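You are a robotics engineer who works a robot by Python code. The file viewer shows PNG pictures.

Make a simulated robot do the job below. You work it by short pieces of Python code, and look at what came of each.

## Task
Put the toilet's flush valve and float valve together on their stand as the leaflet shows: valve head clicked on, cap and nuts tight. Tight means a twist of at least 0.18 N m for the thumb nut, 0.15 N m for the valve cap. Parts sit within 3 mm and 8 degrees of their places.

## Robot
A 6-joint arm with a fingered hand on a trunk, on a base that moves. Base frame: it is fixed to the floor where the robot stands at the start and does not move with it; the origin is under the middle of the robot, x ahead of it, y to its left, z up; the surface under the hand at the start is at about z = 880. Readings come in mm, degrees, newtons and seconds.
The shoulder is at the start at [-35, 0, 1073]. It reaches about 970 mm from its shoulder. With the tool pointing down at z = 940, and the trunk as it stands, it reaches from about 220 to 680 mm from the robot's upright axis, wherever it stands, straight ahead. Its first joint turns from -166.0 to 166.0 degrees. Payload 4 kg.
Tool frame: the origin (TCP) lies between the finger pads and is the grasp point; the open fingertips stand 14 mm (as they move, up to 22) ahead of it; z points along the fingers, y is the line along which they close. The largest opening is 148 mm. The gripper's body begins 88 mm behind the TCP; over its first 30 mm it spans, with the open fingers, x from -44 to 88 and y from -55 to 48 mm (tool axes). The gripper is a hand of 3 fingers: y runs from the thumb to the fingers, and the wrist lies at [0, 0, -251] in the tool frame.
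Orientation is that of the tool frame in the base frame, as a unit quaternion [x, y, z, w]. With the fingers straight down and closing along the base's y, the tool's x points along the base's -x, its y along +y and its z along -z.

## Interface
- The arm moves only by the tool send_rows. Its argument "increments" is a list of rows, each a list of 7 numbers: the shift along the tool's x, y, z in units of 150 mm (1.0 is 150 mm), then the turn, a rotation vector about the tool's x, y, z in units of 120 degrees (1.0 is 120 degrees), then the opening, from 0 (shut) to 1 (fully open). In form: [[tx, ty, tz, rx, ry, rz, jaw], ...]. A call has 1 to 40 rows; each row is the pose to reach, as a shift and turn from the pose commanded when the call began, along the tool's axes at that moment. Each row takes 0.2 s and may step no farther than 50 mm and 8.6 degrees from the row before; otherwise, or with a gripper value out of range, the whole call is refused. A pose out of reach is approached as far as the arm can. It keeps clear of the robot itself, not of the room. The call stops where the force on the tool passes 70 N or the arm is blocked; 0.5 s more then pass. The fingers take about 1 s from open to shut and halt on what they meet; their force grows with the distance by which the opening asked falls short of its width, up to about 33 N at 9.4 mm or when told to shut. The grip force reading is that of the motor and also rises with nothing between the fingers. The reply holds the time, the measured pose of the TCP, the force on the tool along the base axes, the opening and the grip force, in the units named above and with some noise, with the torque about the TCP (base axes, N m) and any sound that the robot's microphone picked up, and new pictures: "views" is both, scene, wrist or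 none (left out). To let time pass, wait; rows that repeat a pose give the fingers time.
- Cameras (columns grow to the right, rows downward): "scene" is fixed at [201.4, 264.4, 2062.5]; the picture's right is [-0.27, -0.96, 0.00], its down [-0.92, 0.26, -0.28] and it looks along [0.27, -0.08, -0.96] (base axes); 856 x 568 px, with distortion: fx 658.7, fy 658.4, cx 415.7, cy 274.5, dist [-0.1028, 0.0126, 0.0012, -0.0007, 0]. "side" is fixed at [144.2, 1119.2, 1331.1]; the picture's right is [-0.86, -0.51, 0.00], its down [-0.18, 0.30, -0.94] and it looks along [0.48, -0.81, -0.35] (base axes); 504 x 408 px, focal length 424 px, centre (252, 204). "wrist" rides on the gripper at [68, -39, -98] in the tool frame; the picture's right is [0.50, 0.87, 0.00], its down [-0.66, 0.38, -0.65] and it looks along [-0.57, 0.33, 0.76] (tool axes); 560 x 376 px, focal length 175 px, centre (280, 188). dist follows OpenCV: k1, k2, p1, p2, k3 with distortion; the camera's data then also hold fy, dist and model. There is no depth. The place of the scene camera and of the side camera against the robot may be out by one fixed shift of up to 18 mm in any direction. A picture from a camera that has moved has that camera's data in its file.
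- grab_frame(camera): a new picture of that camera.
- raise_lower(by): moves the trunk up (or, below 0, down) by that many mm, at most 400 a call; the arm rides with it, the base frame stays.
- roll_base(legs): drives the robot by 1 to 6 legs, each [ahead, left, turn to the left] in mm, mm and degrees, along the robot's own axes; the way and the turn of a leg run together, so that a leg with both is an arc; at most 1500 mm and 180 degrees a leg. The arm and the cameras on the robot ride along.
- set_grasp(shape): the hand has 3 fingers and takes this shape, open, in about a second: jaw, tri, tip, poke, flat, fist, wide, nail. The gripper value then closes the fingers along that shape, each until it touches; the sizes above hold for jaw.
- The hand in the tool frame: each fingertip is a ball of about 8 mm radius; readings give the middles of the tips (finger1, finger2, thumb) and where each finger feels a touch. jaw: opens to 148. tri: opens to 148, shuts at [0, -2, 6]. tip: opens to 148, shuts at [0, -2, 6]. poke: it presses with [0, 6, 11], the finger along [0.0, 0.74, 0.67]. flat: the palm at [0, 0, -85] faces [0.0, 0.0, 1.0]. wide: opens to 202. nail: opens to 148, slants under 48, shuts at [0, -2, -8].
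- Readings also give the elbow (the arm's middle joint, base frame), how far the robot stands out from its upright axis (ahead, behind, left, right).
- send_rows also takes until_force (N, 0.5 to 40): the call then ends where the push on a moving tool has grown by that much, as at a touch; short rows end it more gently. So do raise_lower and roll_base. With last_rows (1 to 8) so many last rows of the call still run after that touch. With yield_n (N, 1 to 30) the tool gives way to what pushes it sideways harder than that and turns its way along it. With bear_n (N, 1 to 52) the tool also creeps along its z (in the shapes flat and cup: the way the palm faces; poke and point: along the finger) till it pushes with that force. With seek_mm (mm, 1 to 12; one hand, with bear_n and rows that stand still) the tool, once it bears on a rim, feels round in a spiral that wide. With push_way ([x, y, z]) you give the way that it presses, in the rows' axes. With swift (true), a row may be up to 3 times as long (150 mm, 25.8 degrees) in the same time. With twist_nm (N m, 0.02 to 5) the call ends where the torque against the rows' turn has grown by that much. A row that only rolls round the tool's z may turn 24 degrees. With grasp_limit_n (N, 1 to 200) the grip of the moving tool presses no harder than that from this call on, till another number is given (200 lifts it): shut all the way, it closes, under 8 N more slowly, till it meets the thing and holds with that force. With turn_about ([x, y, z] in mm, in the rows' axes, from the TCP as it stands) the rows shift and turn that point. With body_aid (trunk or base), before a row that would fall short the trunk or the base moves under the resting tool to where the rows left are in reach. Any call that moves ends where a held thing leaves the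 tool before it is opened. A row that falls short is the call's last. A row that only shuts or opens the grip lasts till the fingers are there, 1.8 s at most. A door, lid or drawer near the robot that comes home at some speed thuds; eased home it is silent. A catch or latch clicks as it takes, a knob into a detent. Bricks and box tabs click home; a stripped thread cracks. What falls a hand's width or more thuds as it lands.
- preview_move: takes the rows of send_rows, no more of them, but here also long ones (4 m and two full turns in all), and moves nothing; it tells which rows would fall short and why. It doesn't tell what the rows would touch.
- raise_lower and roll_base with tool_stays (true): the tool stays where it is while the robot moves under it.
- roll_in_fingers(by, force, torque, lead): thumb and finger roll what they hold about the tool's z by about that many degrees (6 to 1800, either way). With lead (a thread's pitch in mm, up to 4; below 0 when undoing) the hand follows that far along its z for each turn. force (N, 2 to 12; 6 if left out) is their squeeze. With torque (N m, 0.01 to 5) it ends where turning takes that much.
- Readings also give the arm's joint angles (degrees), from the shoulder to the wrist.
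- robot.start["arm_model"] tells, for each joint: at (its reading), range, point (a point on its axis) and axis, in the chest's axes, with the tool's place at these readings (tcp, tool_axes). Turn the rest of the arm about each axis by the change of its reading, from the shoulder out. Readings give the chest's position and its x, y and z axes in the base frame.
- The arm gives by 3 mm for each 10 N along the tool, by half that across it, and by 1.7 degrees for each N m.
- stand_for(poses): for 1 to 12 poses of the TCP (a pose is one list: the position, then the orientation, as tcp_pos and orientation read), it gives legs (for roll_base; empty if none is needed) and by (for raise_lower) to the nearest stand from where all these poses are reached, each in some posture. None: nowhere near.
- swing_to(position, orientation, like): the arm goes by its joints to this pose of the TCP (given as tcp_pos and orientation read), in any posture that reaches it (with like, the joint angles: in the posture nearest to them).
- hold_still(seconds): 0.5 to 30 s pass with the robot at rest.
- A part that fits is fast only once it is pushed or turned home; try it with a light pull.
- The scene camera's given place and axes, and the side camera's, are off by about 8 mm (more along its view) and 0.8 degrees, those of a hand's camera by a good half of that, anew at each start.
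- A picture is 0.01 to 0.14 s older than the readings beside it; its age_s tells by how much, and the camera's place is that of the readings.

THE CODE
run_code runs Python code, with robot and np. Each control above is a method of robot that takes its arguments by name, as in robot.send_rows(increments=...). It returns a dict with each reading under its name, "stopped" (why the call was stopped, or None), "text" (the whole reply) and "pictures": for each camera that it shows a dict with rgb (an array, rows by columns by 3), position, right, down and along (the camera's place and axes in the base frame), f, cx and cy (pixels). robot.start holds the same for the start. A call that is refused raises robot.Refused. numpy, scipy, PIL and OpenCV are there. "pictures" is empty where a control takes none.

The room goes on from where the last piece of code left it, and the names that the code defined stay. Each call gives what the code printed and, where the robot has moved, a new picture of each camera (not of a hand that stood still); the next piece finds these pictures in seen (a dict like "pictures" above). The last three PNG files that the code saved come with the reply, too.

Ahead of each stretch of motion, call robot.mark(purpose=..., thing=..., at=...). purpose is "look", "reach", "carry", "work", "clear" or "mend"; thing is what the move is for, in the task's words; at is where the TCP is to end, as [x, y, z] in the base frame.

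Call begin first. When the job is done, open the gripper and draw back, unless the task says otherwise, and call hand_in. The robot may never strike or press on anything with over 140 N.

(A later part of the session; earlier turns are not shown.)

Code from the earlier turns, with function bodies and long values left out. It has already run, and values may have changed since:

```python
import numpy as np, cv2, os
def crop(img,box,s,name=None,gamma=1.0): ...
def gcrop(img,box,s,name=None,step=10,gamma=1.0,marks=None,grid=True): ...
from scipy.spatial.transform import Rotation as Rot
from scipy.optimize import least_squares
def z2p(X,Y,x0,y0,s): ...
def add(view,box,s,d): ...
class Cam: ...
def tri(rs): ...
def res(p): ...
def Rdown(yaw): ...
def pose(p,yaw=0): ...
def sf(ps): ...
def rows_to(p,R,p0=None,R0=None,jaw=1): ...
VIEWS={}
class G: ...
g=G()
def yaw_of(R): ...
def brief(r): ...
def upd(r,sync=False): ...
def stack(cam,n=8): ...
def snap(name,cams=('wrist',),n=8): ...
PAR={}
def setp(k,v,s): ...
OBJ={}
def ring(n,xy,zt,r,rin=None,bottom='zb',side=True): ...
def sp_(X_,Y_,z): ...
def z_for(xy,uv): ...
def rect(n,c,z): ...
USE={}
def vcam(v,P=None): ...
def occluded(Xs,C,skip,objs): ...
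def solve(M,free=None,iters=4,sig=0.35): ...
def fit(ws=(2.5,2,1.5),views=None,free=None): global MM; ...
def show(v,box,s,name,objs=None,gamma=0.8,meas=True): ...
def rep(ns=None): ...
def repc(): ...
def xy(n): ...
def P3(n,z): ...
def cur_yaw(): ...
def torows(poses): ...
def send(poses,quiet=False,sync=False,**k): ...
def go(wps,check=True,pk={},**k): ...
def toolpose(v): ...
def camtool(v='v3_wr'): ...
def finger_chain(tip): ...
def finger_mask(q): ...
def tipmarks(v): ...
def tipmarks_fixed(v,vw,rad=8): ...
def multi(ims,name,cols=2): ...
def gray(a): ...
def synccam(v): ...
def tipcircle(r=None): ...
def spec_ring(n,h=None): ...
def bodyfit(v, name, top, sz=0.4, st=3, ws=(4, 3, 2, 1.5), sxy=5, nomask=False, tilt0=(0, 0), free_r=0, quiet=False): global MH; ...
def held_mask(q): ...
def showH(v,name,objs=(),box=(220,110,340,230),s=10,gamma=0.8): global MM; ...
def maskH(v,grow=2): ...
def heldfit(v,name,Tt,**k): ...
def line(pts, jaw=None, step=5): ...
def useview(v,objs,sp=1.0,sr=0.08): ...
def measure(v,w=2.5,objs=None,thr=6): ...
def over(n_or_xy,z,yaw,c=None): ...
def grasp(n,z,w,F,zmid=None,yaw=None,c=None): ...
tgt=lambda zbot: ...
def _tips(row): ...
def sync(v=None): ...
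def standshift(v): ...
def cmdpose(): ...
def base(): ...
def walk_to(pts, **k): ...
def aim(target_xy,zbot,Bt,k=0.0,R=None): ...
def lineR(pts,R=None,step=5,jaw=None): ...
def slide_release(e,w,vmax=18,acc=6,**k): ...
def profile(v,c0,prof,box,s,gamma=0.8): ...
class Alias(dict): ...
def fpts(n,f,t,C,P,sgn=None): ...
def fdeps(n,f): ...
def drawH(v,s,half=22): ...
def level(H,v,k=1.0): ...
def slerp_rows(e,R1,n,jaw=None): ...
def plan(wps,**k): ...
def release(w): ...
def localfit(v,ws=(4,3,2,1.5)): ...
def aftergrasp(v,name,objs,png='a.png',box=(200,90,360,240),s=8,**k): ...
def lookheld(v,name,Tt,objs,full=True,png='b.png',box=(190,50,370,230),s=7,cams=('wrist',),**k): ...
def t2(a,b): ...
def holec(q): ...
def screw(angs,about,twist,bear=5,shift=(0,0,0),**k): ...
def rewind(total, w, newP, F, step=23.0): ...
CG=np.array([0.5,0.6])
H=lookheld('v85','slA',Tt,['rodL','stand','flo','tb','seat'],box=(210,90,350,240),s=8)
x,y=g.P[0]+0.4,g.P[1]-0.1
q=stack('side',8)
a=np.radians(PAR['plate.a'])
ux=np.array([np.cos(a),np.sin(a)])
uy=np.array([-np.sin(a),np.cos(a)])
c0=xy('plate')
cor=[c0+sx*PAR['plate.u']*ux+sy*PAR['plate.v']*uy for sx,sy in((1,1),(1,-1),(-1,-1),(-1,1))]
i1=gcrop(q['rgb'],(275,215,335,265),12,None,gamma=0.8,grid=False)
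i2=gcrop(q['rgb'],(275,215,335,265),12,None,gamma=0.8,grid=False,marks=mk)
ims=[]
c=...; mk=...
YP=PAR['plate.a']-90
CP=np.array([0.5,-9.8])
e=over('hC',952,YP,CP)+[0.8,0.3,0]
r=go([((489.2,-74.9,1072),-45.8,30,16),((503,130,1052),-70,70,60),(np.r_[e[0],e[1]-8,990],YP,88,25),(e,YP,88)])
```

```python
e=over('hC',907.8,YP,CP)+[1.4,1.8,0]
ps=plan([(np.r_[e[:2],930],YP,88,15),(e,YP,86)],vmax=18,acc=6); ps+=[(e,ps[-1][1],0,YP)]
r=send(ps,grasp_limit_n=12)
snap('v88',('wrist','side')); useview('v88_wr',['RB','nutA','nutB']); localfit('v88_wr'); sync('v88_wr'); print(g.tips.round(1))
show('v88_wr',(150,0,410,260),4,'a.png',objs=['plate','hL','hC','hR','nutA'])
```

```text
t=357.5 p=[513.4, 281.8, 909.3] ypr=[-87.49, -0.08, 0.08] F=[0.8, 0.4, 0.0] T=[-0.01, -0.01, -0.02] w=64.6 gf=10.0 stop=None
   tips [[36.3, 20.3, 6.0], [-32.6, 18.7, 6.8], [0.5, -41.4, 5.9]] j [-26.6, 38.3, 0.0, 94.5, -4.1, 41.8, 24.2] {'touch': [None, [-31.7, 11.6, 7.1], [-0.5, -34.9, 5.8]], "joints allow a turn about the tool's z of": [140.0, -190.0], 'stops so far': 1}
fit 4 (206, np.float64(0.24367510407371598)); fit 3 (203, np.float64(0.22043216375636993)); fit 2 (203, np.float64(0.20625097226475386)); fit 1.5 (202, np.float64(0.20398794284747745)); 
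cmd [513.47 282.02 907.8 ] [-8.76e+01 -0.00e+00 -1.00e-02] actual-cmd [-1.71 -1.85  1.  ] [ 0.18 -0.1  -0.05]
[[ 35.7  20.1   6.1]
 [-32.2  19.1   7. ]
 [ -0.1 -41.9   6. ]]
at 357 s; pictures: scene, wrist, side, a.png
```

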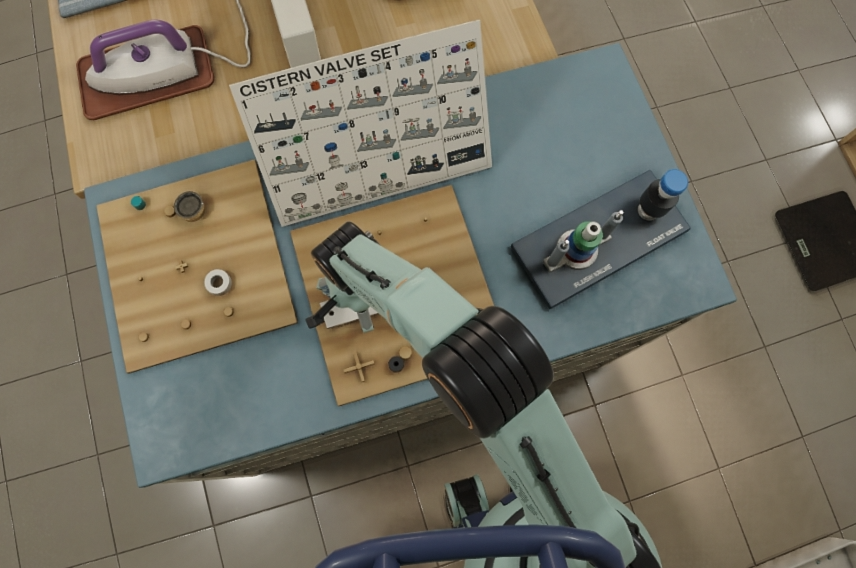

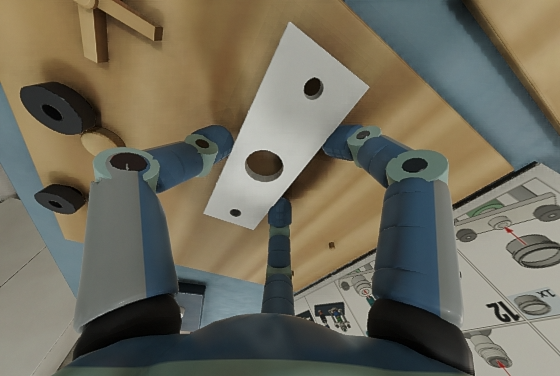

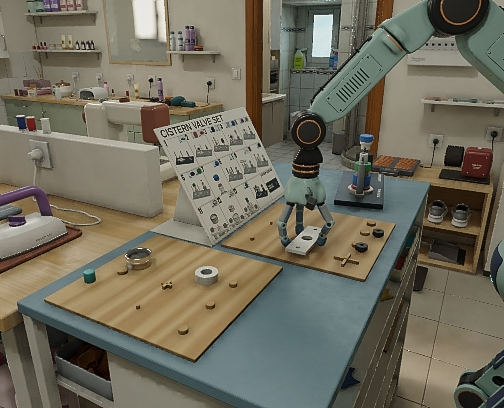

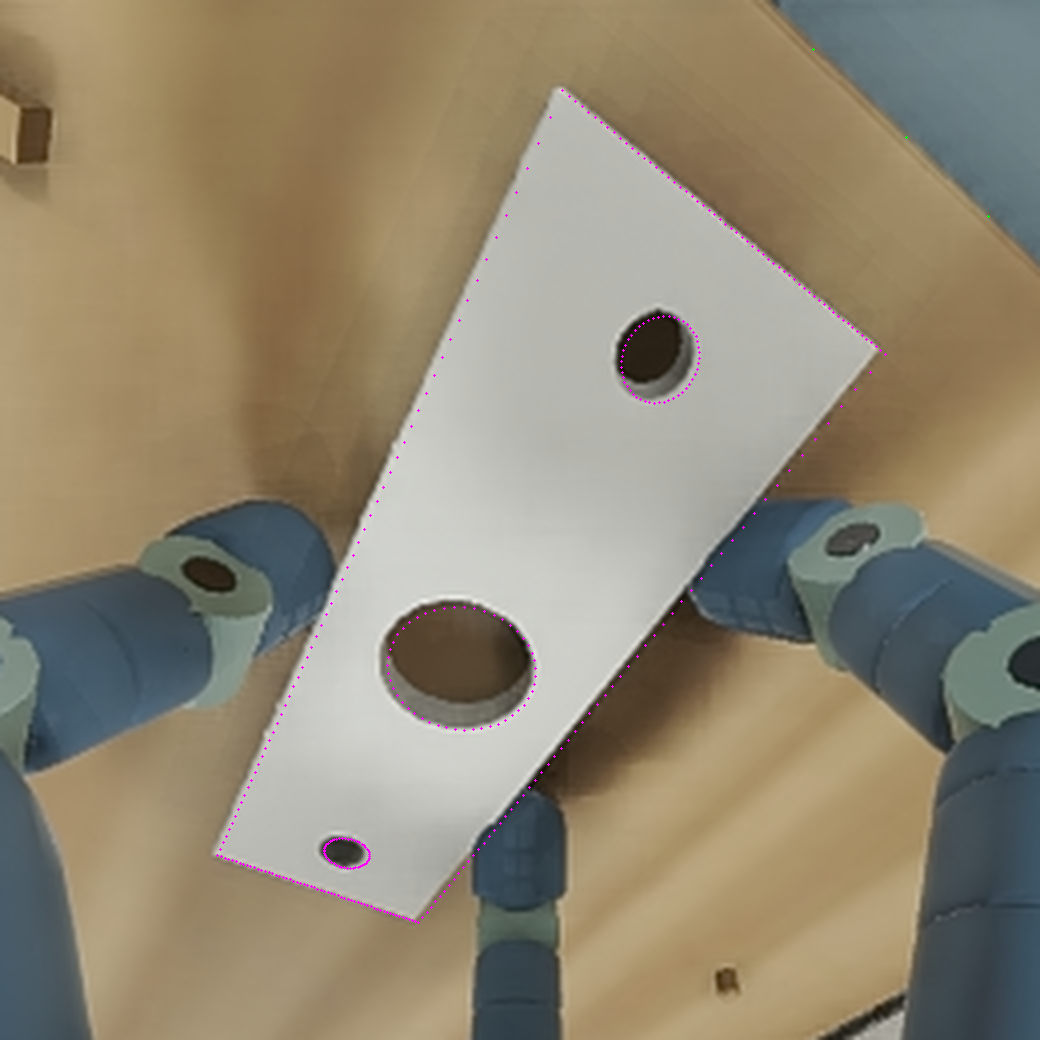

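```python
from scipy.ndimage import map_coordinates, gaussian_filter
PU,PV,PH=24.0,70.1,55.2
def plate_pts():
    P=[];T=[]
    for s in (1,-1):
        for y in np.linspace(-PV+3,PV-3,40): P.append([s*PU,y,0]);T.append([0,s,0])
        for x in np.linspace(-PU+3,PU-3,16): P.append([x,s*PV,0]);T.append([-s,0,0])
    for y0,r_,n in ((0,12.7,36),(PH,4.9,16),(-PH,4.9,16)):
        for t in np.linspace(0,2*np.pi,n,endpoint=False): P.append([r_*np.cos(t),y0+r_*np.sin(t),0]);T.append([np.sin(t),-np.cos(t),0])
    return np.array(P,float),np.array(T,float)
def platefit(v,C0,R0,ws=(4,3,2,1.5),png=None,box=(150,0,410,260),s=4,extra=None):
    q=VIEWS[v]; c=vcam(v); im=gaussian_filter(q['rgb'].mean(2),0.5); P,T=plate_pts(); x=np.zeros(6); mk=held_mask(q)
    pose=lambda x:(C0+x[:3],Rot.from_rotvec(np.radians(x[3:]))*R0)
    for w in ws:
        C,R=pose(x); X=C+R.apply(P); uv=c.proj(X); t=c.proj(X+0.1*R.apply(T))-uv; t/=np.linalg.norm(t,axis=1)[:,None]; n=np.c_[t[:,1],-t[:,0]]
        ss=np.arange(-w-.25,w+.26,.25); S=uv[:,None]+ss[None,:,None]*n[:,None]; I=map_coordinates(im,[S[...,1],S[...,0]],order=3,mode='nearest')
        G=np.abs(I[:,2:]-I[:,:-2])*2; k=G.argmax(1); ok=(G.max(1)>8)&(k>0)&(k<G.shape[1]-1)&(uv[:,1]>2)
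        kk=np.clip(k,1,G.shape[1]-2); i=np.arange(len(k)); a,b,d=G[i,kk-1],G[i,kk],G[i,kk+1]
        off=ss[1:-1][kk]+.25*np.clip(.5*(a-d)/(a-2*b+d-1e-9),-1,1); m=uv+off[:,None]*n
        def f(x):
            C,R=pose(x); return np.r_[((c.proj(C+R.apply(P[ok]))-m[ok])*n[ok]).sum(1)/0.3,x[:2]/5,x[2]/1.0,x[3:]/3]
        o=least_squares(f,x,loss='cauchy'); x=o.x
    C,R=pose(x); p,Rt=toolpose(v); res=o.fun[:-6]*.3
    nz=R.apply([0,0,1]); ax=R.apply([0,1,0])
    out=dict(C=C,R=R,Ct=Rt.inv().apply(C-p),Rt=Rt.inv()*R,az=np.degrees(np.arctan2(ax[1],ax[0])),hL=C+PH*ax,hR=C-PH*ax)
    print('plate',ok.sum(),round(np.median(abs(res)),3),'C',C.round(2),'az',round(out['az'],2),'tilt',np.degrees(nz[:2]).round(2),'hL',out['hL'].round(2),'hR',out['hR'].round(2),'in tool',out['Ct'].round(2))
    cor=C+R.apply([[sx*(PU+2),sy*(PV+2),z] for sx,sy in((1,1),(1,-1),(-1,-1),(-1,1)) for z in (0,-8)])
    q['polys']=[cv2.convexHull(c.proj(cor).astype(np.float32))[:,0]]; q.pop('mask',None)
    if png: gcrop(q['rgb'],box,s,png,gamma=0.9,marks=[c.proj(C+R.apply(P))]+(extra or []),grid=False)
    return out
PL=platefit('v88_wr',P3('hC',903.2),Rot.from_euler('z',PAR['plate.a'],degrees=True))
r=upd(robot.hold_still(seconds=0.5)); brief(r)
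snap('v89'); useview('v89_wr',['RB','nutA','nutB']); localfit('v89_wr'); sync('v89_wr')
PL=platefit('v89_wr',PL['C'],PL['R'],png='a.png')
```

```text
plate 179 0.122 C [500.97 280.46 903.4 ] az 92.34 tilt [ 1.16 -0.04] hL [498.72 335.62 903.49] hR [503.22 225.31 903.32] in tool [  0.79 -10.78   5.37]
t=358.0 p=[513.3, 281.8, 909.1] ypr=[-87.49, 0.0, -0.0] F=[0.0, 0.6, 0.6] T=[-0.01, -0.04, -0.01] w=55.0 gf=11.3 stop=None
   tips [[23.7, 17.0, 4.2], [-22.4, 17.5, 4.0], [0.4, -38.3, 6.3]] j [-26.6, 38.3, 0.0, 94.5, -4.1, 41.8, 24.2] {'mean force': [-0.12, -0.13, 0.37], 'touch': [[24.0, 14.4, 3.7], [-23.6, 14.6, 4.1], [0.0, -33.0, 5.4]], 'stops so far': 1}
fit 4 (206, np.float64(0.25055563727158014)); fit 3 (203, np.float64(0.2060602423448358)); fit 2 (203, np.float64(0.1963276355292531)); fit 1.5 (201, np.float64(0.19827702192144162)); 
cmd [513.29 281.82 907.9 ] [-8.76e+01 -1.00e-02  0.00e+00] actual-cmd [-1.59 -1.69  0.81] [ 0.17 -0.12 -0.06]
plate 166 0.128 C [503.11 280.49 904.15] az 92.22 tilt [-1.14  0.38] hL [500.97 335.65 903.74] hR [505.25 225.34 904.55] in tool [ 0.76 -8.57  4.55]
at 358 s; pictures: scene, wrist, side, a.png
```

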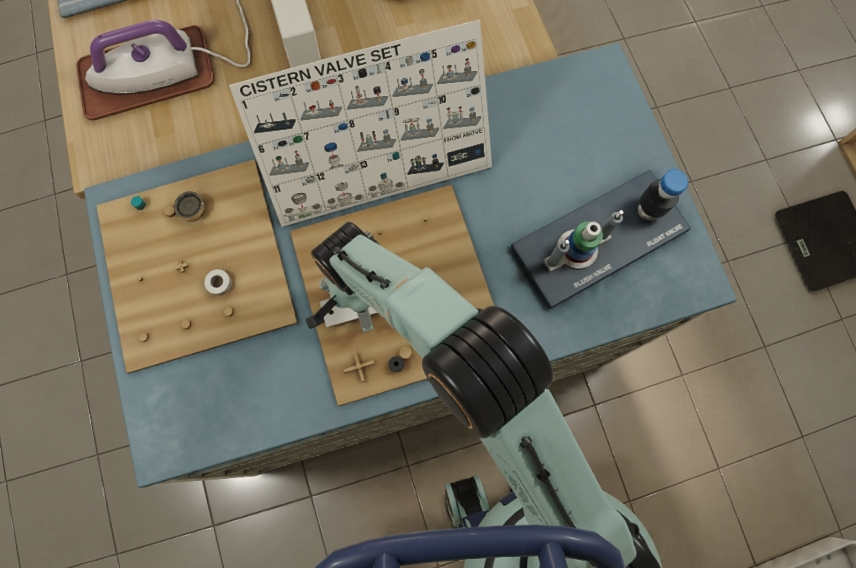

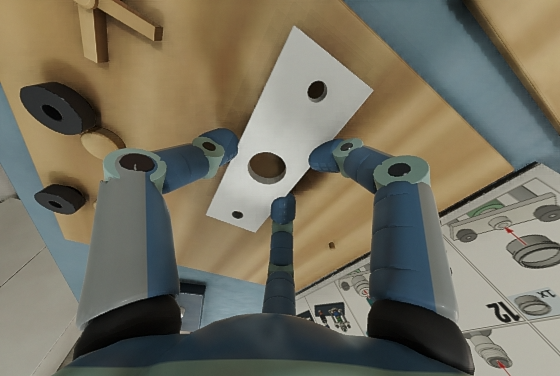

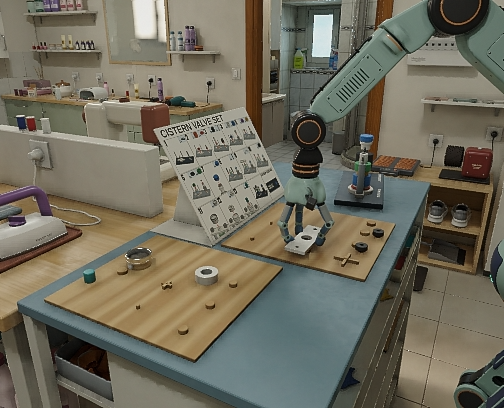

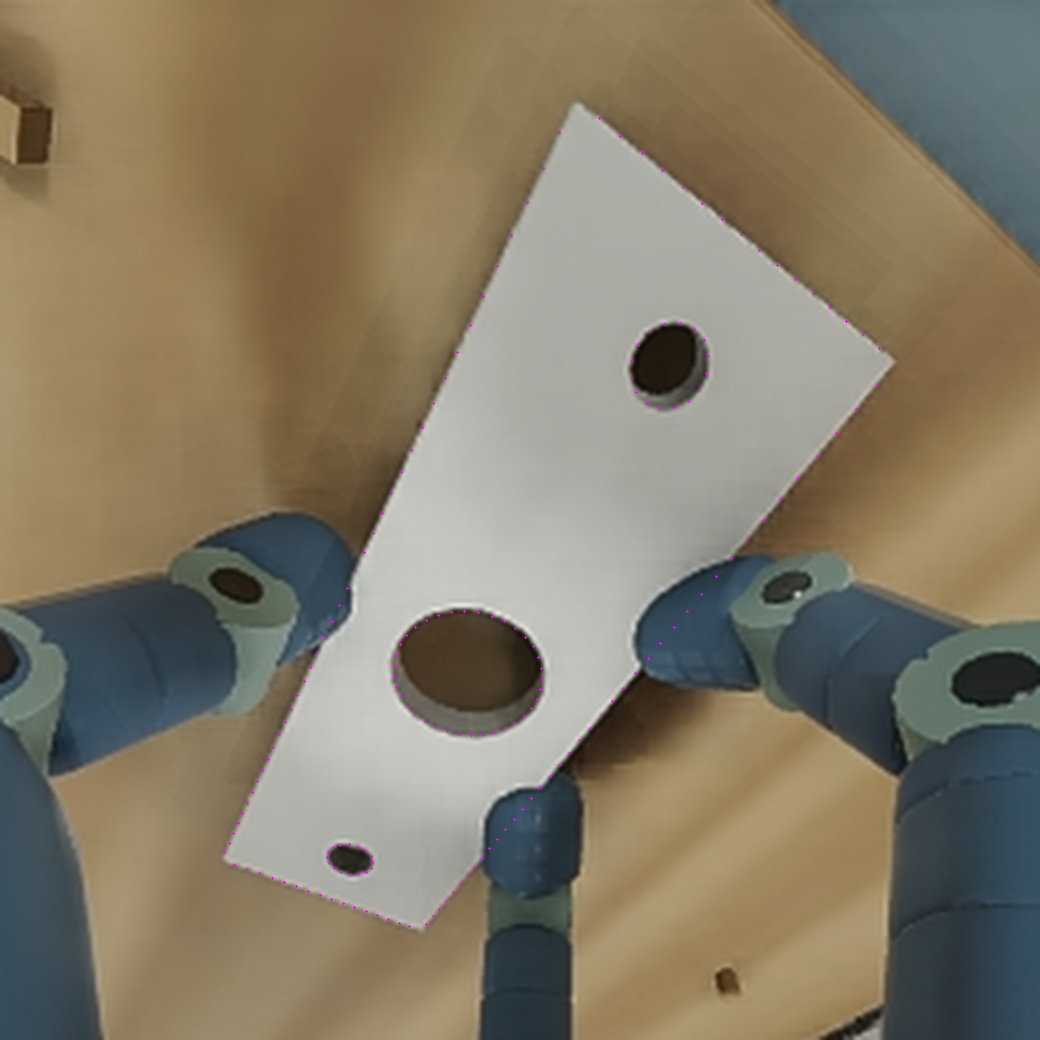

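```python
snap('v90'); useview('v90_wr',['RB','nutA','nutB']); localfit('v90_wr')
PL=platefit('v90_wr',PL['C'],PL['R'])
robot.mark(purpose='carry',thing='bridge plate',at=[510.0,-126.0,1010.0])
r=send([(g.P+[0,0,d],Rdown(YP),0,YP) for d in (1,3,6,10,15,20,24,26)])
def heldplate(v,PL,objs,full=False,png='a.png',**k):
    snap(v); v+='_wr'; useview(v,objs); p,R=toolpose(v); platefit(v,p+R.apply(PL['Ct']),R*PL['Rt'],ws=(6,4,3,2)); localfit(v)
    if full: fit((2,1.5))
    sync(v); p,R=toolpose(v); return platefit(v,p+R.apply(PL['Ct']),R*PL['Rt'],ws=(6,4,3,2,1.5),png=png,**k)
PL=heldplate('v91',PL,['RB','nutA','nutB']); print(g.tips.round(1))
```

```text
fit 4 (206, np.float64(0.2507232763355336)); fit 3 (203, np.float64(0.20813829417014398)); fit 2 (203, np.float64(0.20078950861010347)); fit 1.5 (201, np.float64(0.1993202899460095)); 
plate 166 0.127 C [503.11 280.5  904.15] az 92.22 tilt [-1.15  0.37] hL [500.97 335.65 903.75] hR [505.25 225.34 904.55] in tool [ 0.76 -8.58  4.55]
t=360.1 p=[511.8, 282.6, 932.7] ypr=[-87.49, -0.08, 0.08] F=[-0.1, 0.4, -0.3] T=[0.01, -0.02, -0.02] w=54.6 gf=12.8 stop=None
   tips [[23.0, 16.7, 4.1], [-22.3, 17.0, 3.5], [-0.1, -39.6, 6.1]] j [-26.9, 35.8, 0.0, 94.2, -3.9, 44.6, 24.2] {'touch': [[22.6, 15.0, 4.2], [-22.2, 15.6, 4.0], [-0.3, -32.9, 6.5]], "joints allow a turn about the tool's z of": [140.0, -190.0], 'stops so far': 1}
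plate 166 0.16 C [502.77 282.46 930.03] az 92.77 tilt [-1.77  0.49] hL [500.1  337.6  929.48] hR [505.44 227.33 930.59] in tool [ 0.96 -8.87  5.03]
fit 4 (198, np.float64(0.21572036901924774)); fit 3 (195, np.float64(0.1772436583228413)); fit 2 (195, np.float64(0.17693780368471868)); fit 1.5 (191, np.float64(0.17443336740836196)); 
cmd [513.38 282.04 933.86] [-8.759e+01  1.000e-02  1.000e-02] actual-cmd [-1.71 -0.81  0.11] [ 0.13 -0.16 -0.08]
plate 165 0.159 C [502.79 281.8  928.9 ] az 92.64 tilt [-1.89  0.54] hL [500.25 336.94 928.29] hR [505.33 226.66 929.5 ] in tool [ 0.97 -8.86  5.05]
[[ 23.   16.8   3.8]
 [-21.8  16.9   3.9]
 [ -0.1 -39.2   5.8]]
at 360 s; pictures: scene, wrist, side, a.png
```

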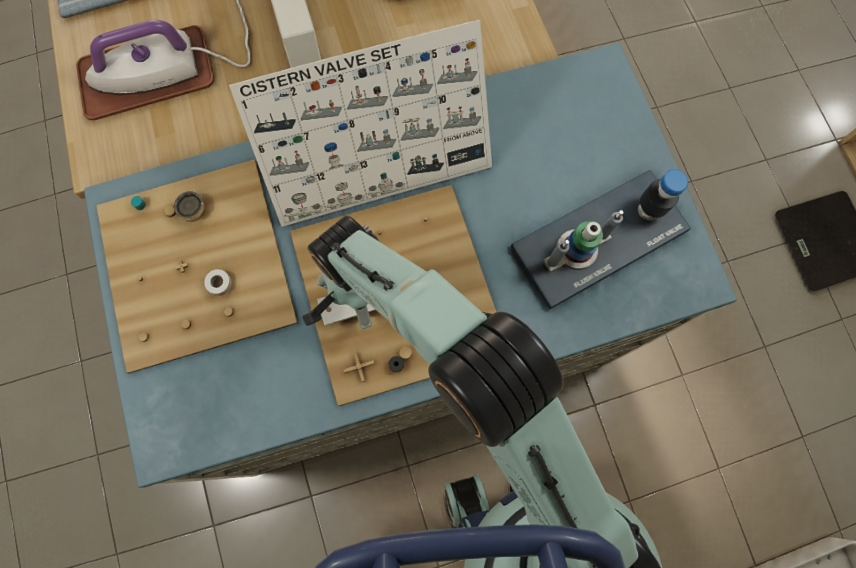

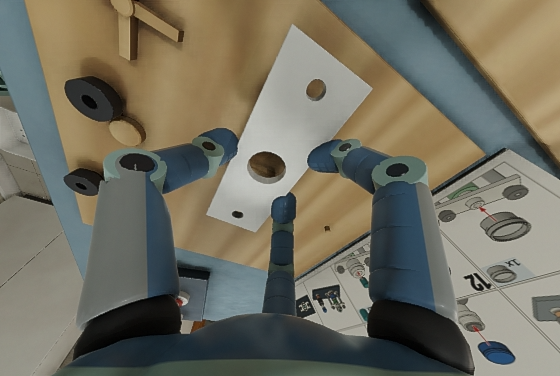

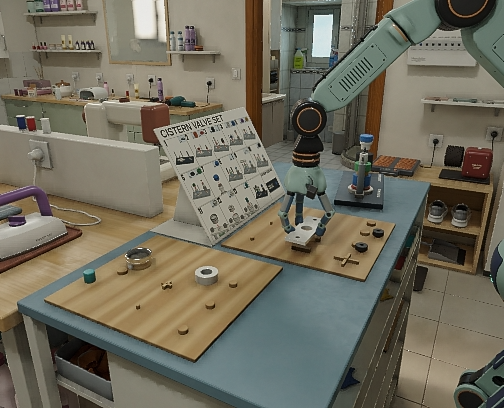

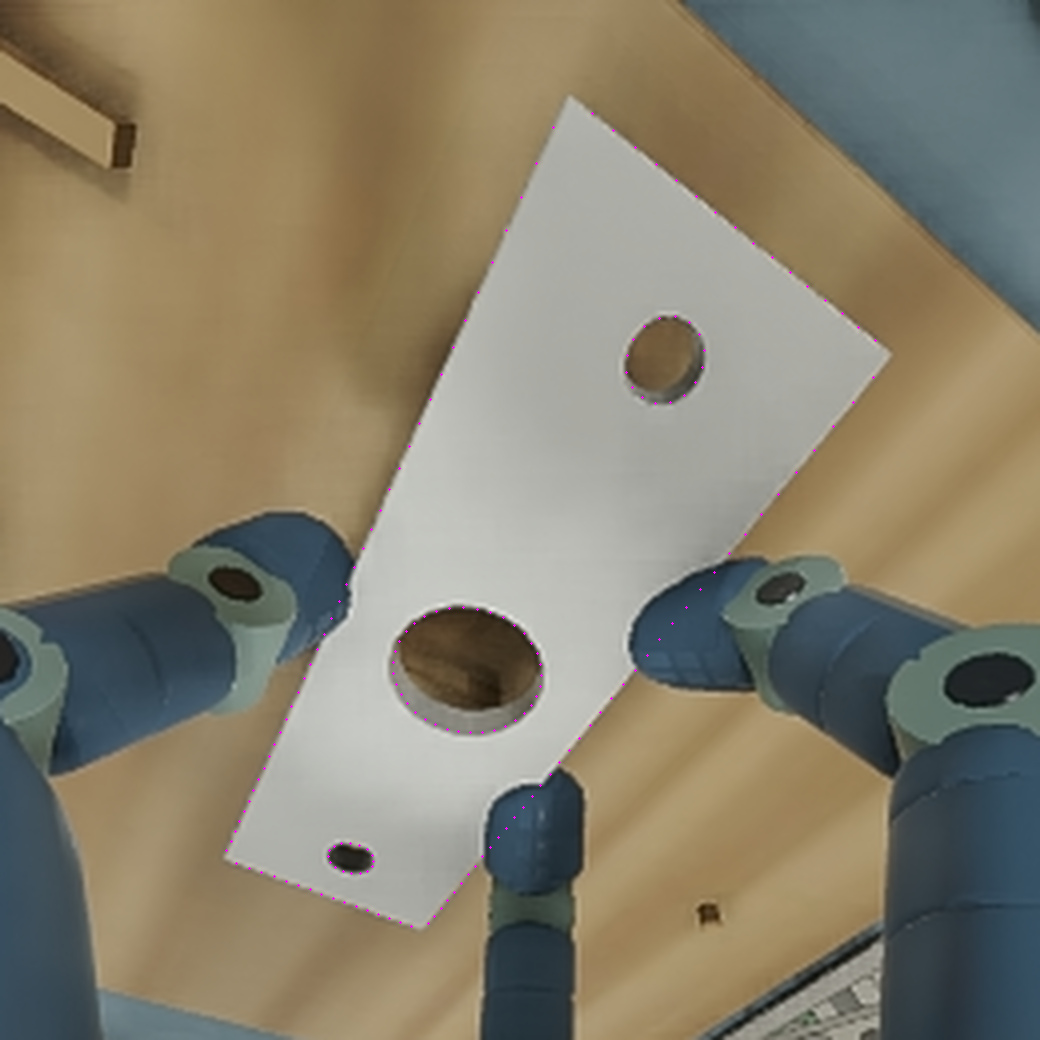

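```python
def plate_target(PL,ztop,c=None,az=None):
    d=xy('rodL')-xy('rodR'); az=az or np.degrees(np.arctan2(d[1],d[0])); c=(xy('rodL')+xy('rodR'))/2 if c is None else c
    R=Rot.from_euler('z',az-90,degrees=True)*PL['Rt'].inv(); return np.r_[c,ztop]-R.apply(PL['Ct']),R
e,R1=plate_target(PL,1041); y1=yaw_of(R1)[0]; print(e,yaw_of(R1),xy('rodL'),xy('rodR'),xy('tb'))
e=e+[1.2,1.3,0]
ps=plan([((513.4,280,985),YP+1,0,25),((512,120,1068),y1-3,0,50),(np.r_[e[0],e[1]+6,1068],y1,0,16),(e,y1,0)],vmax=30,acc=6)
tv=(R1*Rdown(y1).inv()).as_rotvec(); n=len(ps)
ps=[(p[0],Rot.from_rotvec(tv*min(1,(i+1)/(0.6*n)))*p[1],p[2],p[3]) for i,p in enumerate(ps)]
print(n,robot.preview_move(increments=torows(ps))['text'][:80])
r=send(ps)
PL=heldplate('v92',PL,['stand','flo','seat'],full=False)
```

```text
[ 510.33943313 -127.06870998 1045.77213926] [-75.92252117   1.79428493   0.11395172] [487.86752727 -74.94979576] [ 514.83850078 -181.60347629] [ 500.81960903 -128.48783816]
22 every row is in reach
fingertips at the last pose, as now bent (base frame): [[5
t=364.7 p=[512.3, -125.6, 1046.1] ypr=[-76.1, 1.97, 0.09] F=[-0.3, 0.5, -1.4] T=[0.03, -0.03, 0.02] w=54.4 gf=11.8 stop=None
   tips [[23.0, 16.7, 4.1], [-22.3, 17.0, 3.5], [-0.1, -39.6, 6.1]] j [18.2, 25.6, 0.0, 90.8, 1.3, 59.8, -35.5] {'touch': [[22.3, 15.2, 4.2], [-22.6, 14.4, 3.9], [0.2, -32.7, 6.0]], "joints allow a turn about the tool's z of": [200.0, -130.0], 'stops so far': 1}
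plate 164 0.188 C [ 501.76 -127.72 1042.12] az 104.05 tilt [ 0.49 -0.14] hL [ 488.36  -74.17 1042.36] hR [ 515.15 -181.26 1041.88] in tool [ 0.93 -9.    4.69]
fit 4 (72, np.float64(0.19552989944777338)); fit 3 (73, np.float64(0.20297544036873044)); fit 2 (73, np.float64(0.20023775099110988)); fit 1.5 (72, np.float64(0.19110038637766835)); 
cmd [ 511.53 -125.91 1045.81] [-75.92   1.8    0.1 ] actual-cmd [-0.81 -0.25  1.39] [-0.17  0.28 -0.01]
plate 160 0.173 C [ 501.6  -127.41 1042.82] az 104.03 tilt [ 0.46 -0.12] hL [ 488.22  -73.85 1043.04] hR [ 514.98 -180.96 1042.59] in tool [ 0.94 -8.99  4.71]
at 365 s; pictures: scene, wrist, side, a.png
```

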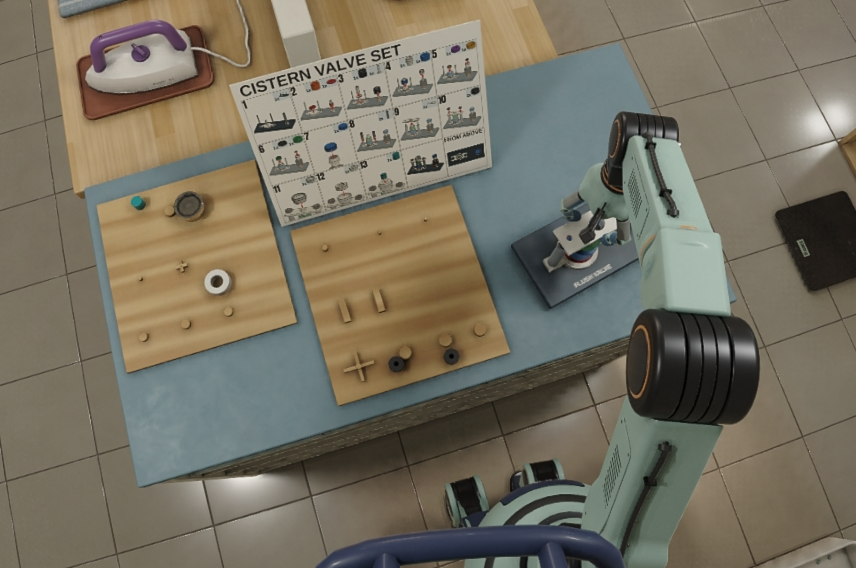

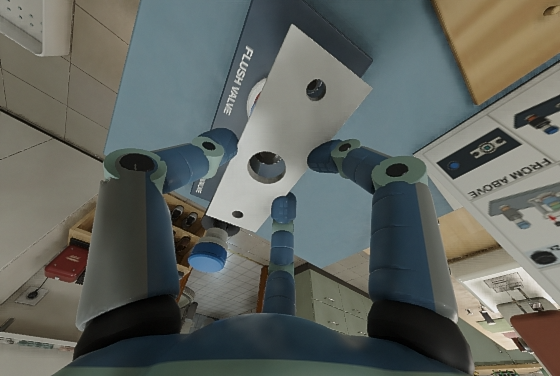

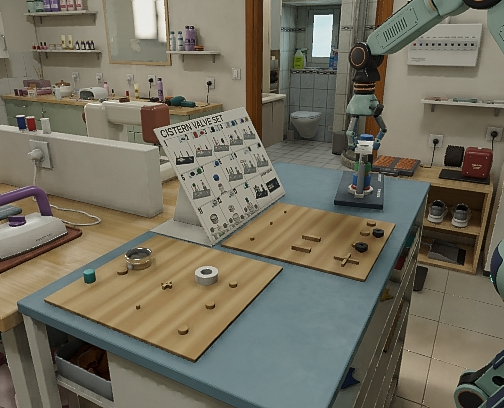

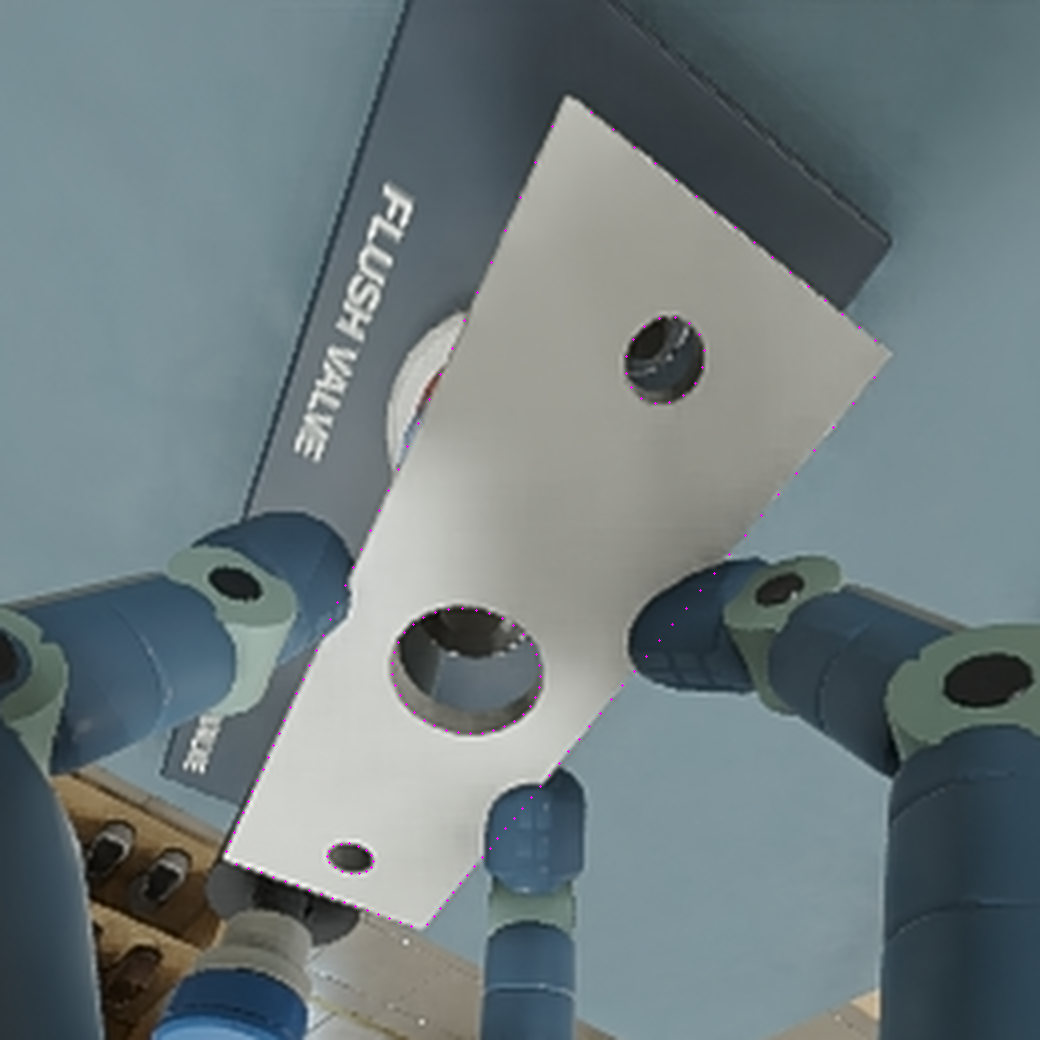

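```python
x,y=g.P[0]-0.4,g.P[1]-0.6
zs=[1044,1041,1038,1035.5,1033,1030.5,1028,1025.5,1023,1020,1017,1014.5,1012.5,1011,1009.8]
r=send([((x,y,z),g.R,0,g.yaw) for z in zs],until_force=4)
PL=heldplate('v93',PL,['stand','flo','seat'],full=False)
```

```text
t=368.2 p=[511.5, -125.9, 1009.3] ypr=[-76.1, 1.97, 0.09] F=[-0.7, -0.5, 2.0] T=[0.02, 0.02, 0.01] w=54.4 gf=12.1 stop=None
   tips [[23.0, 16.7, 4.1], [-20.7, 17.1, 3.7], [-0.1, -39.6, 6.1]] j [18.2, 28.0, 0.0, 93.0, 1.4, 55.1, -35.6] {'touch': [[23.8, 14.0, 4.3], [-21.3, 14.0, 2.7], [0.5, -33.8, 5.6]], "joints allow a turn about the tool's z of": [200.0, -130.0], 'stops so far': 1}
plate 147 0.149 C [ 500.74 -128.05 1006.38] az 104.22 tilt [0.28 0.22] hL [ 487.18  -74.54 1006.24] hR [ 514.29 -181.55 1006.52] in tool [ 1.03 -9.21  4.38]
fit 4 (77, np.float64(0.3536598902333692)); fit 3 (75, np.float64(0.2500364712774429)); fit 2 (73, np.float64(0.21235281503640496)); fit 1.5 (73, np.float64(0.2017670651228422)); 
cmd [ 511.15 -126.34 1009.77] [-75.91   1.8    0.11] actual-cmd [-1.48  0.    2.07] [-0.14  0.21 -0.18]
plate 141 0.157 C [ 500.34 -127.54 1007.72] az 104.17 tilt [0.15 0.2 ] hL [ 486.83  -74.02 1007.57] hR [ 513.85 -181.07 1007.87] in tool [ 1.04 -9.2   4.44]
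at 368 s; pictures: scene, wrist, side, a.png
```

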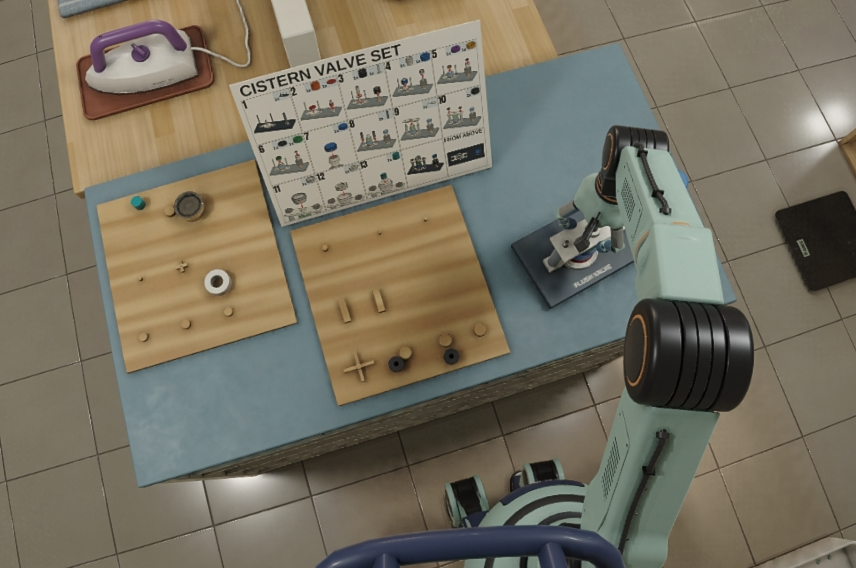

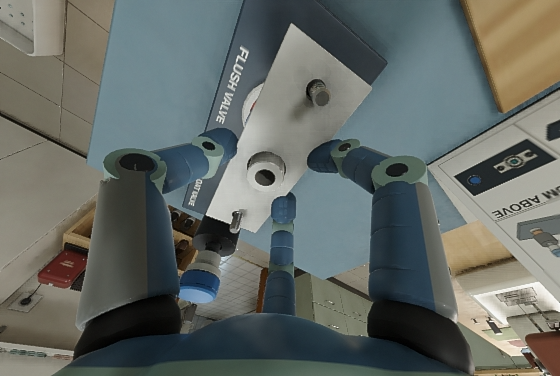

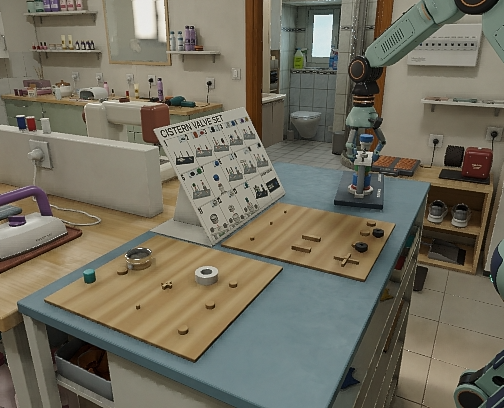

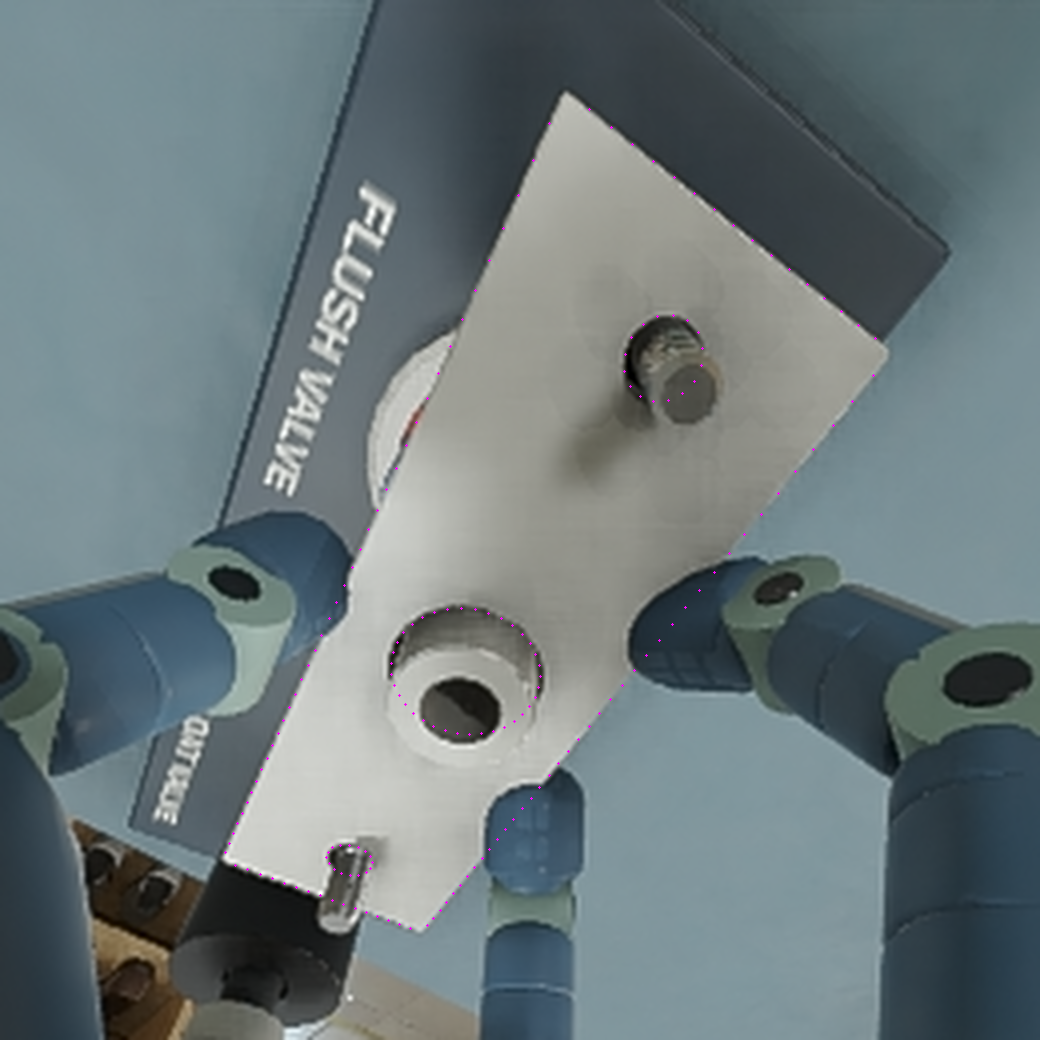

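```python
robot.mark(purpose='clear',thing='bridge plate',at=[511.0,-126.0,1066.0])
r=release(84)
PLrest=heldplate('v94',PL,['stand','flo','seat'],png=None)
robot.mark(purpose='reach',thing='thumb nut',at=[float(v) for v in over('nutB',906,-90,CG)])
e=over('nutB',948,-90,CG)+[1.0,0.8,0]
r=go([((511,-126,1072),-76,80,16),((420,70,1040),-85,46,60),(np.r_[e[0]+2,e[1]-4,985],-90,40,25),(e,-90,40)])
snap('v95'); useview('v95_wr',['nutA','nutB','RB'])
localfit('v95_wr'); fit((2,1.5)); sync('v95_wr'); rep(['nutA','nutB'])
show('v95_wr',(230,90,330,190),10,'a.png')
gcrop(VIEWS['v95_wr']['rgb'],(230,90,330,190),10,'b.png',gamma=0.55,grid=False)
```

```text
t=369.4 p=[511.2, -125.3, 1010.9] ypr=[-76.1, 1.97, 0.09] F=[0.0, 0.3, 0.2] T=[0.02, 0.02, -0.01] w=85.1 gf=0.0 stop=None
   tips [[44.0, 25.6, 6.2], [-44.3, 25.0, 5.5], [0.3, -50.0, 6.0]] j [18.2, 28.0, 0.0, 93.0, 1.4, 55.1, -35.6] {'mean force': [0.33, 0.46, 0.93], "joints allow a turn about the tool's z of": [200.0, -130.0], 'stops so far': 1}
plate 162 0.165 C [ 501.15 -128.81 1007.3 ] az 104.08 tilt [-0.1   0.16] hL [ 487.71  -75.27 1007.13] hR [ 514.58 -182.35 1007.48] in tool [ 1.11 -8.97  3.76]
fit 4 (91, np.float64(0.23487007881119346)); fit 3 (88, np.float64(0.23449839568295863)); fit 2 (87, np.float64(0.2161747173849178)); fit 1.5 (85, np.float64(0.22173361917305703)); 
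cmd [ 511.2  -126.47 1009.74] [-75.92   1.8    0.1 ] actual-cmd [-1.45 -1.3   1.15] [-0.21  0.3  -0.08]
plate 153 0.156 C [ 500.64 -128.85 1007.45] az 104.14 tilt [-0.11  0.19] hL [ 487.16  -75.32 1007.25] hR [ 514.13 -182.37 1007.65] in tool [ 1.11 -8.97  3.77]
t=372.5 p=[371.9, 150.3, 947.0] ypr=[-89.84, -0.0, -0.16] F=[0.6, -0.7, 0.0] T=[0.01, -0.01, 0.02] w=40.0 gf=0.1 stop=None
   tips [[24.4, 14.1, 6.2], [-24.1, 14.6, 6.6], [-0.5, -28.6, 6.1]] j [-17.0, 15.1, 0.0, 130.5, -3.9, 28.5, 17.4] {"joints allow a turn about the tool's z of": [150.0, -190.0], 'stops so far': 1}
fit 4 (177, np.float64(0.20729806291888347)); fit 3 (175, np.float64(0.17408650383476387)); fit 2 (175, np.float64(0.16828325905503447)); fit 1.5 (175, np.float64(0.16755336852963157)); 
fit 2 (27779, np.float64(0.1935909276172907)); fit 1.5 (27252, np.float64(0.18740301766991174)); 
cmd [370.82 149.84 948.25] [-90.  -0.   0.] actual-cmd [-0.73 -0.04 -0.2 ] [ 0.24 -0.14 -0.2 ]
nutA x=382.4(0.2) y=246.6(0.2) z=901.6(0.1) r=13.4(0.0) ri=4.4(0.0)
nutB x=370.5(0.2) y=149.6(0.2) z=901.6(0.1) r=13.5(0.0) ri=4.4(0.0)
at 373 s; pictures: scene, wrist, side, a.png, b.png
```

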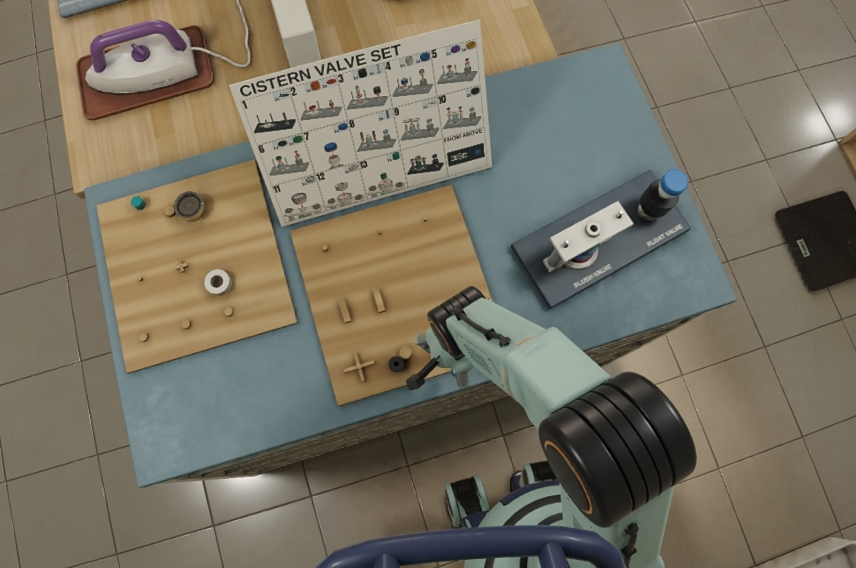

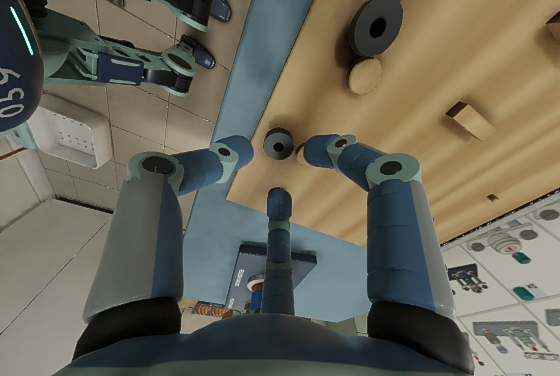

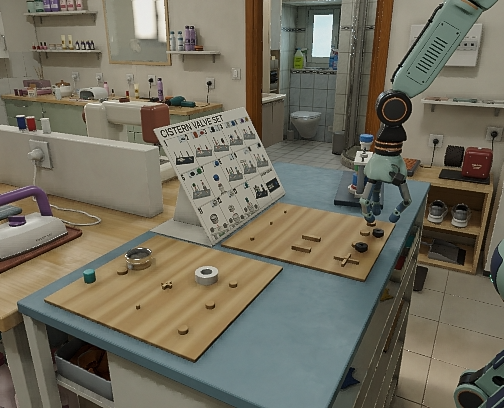

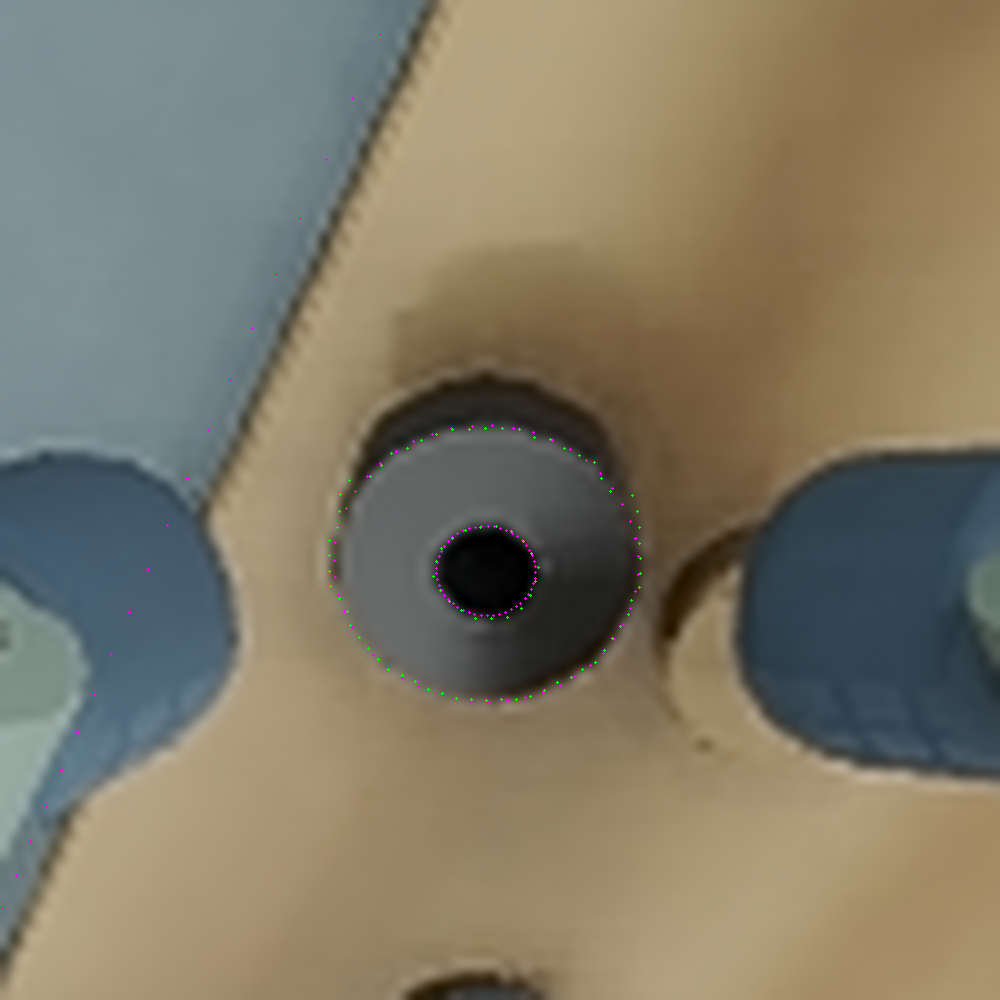

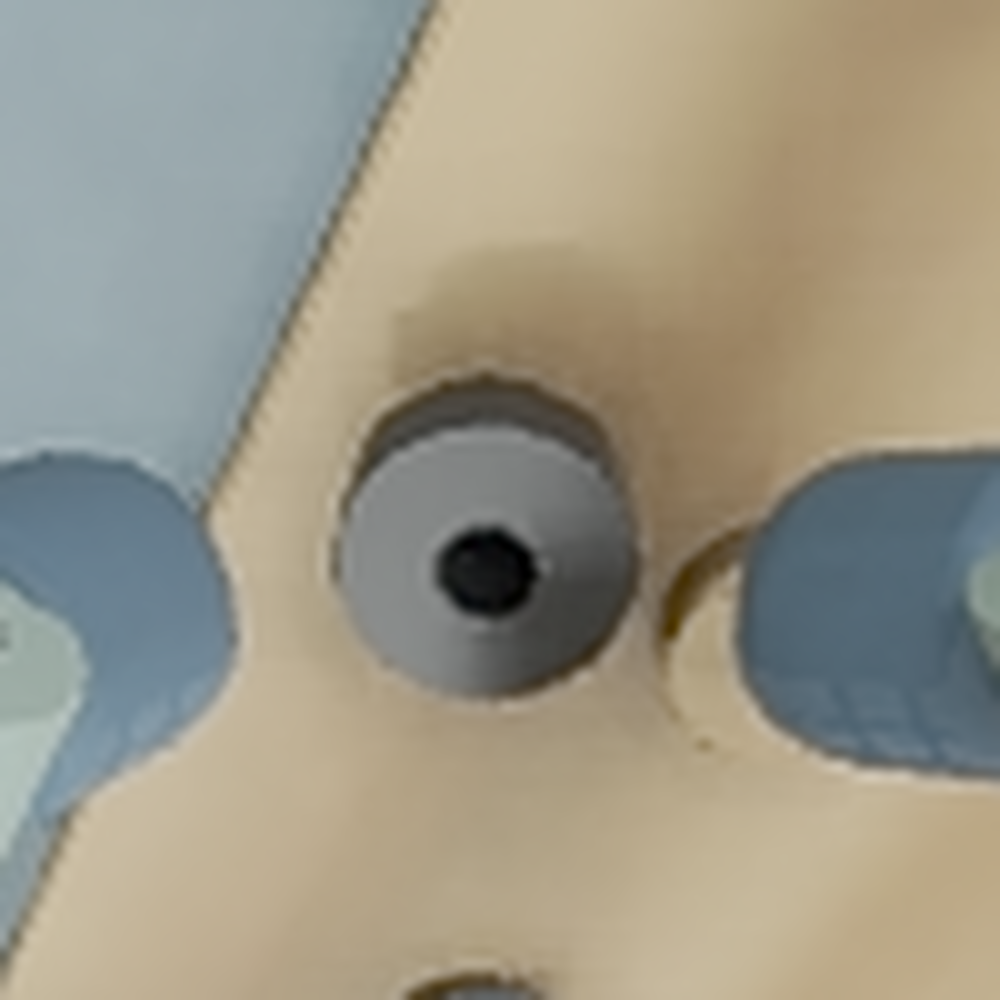

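```python
ims=[profile('v95_wr',xy('nutB'),[(13.5,901.6),(13.5,z)],(258,120,298,165),12,gamma=0.55) for z in (885.7,889.6)]
c=vcam('v88_wr'); uv=c.proj(P3('nutA',896)[None])[0]; bx=(int(uv[0])-45,int(uv[1])-45,int(uv[0])+45,int(uv[1])+45)
ims+=[profile('v88_wr',xy('nutA'),[(13.5,901.6),(13.5,z)],bx,6,gamma=0.55) for z in (885.7,889.6)]
multi(ims,'a.png')
```

```text
at 373 s; pictures: a.png
```

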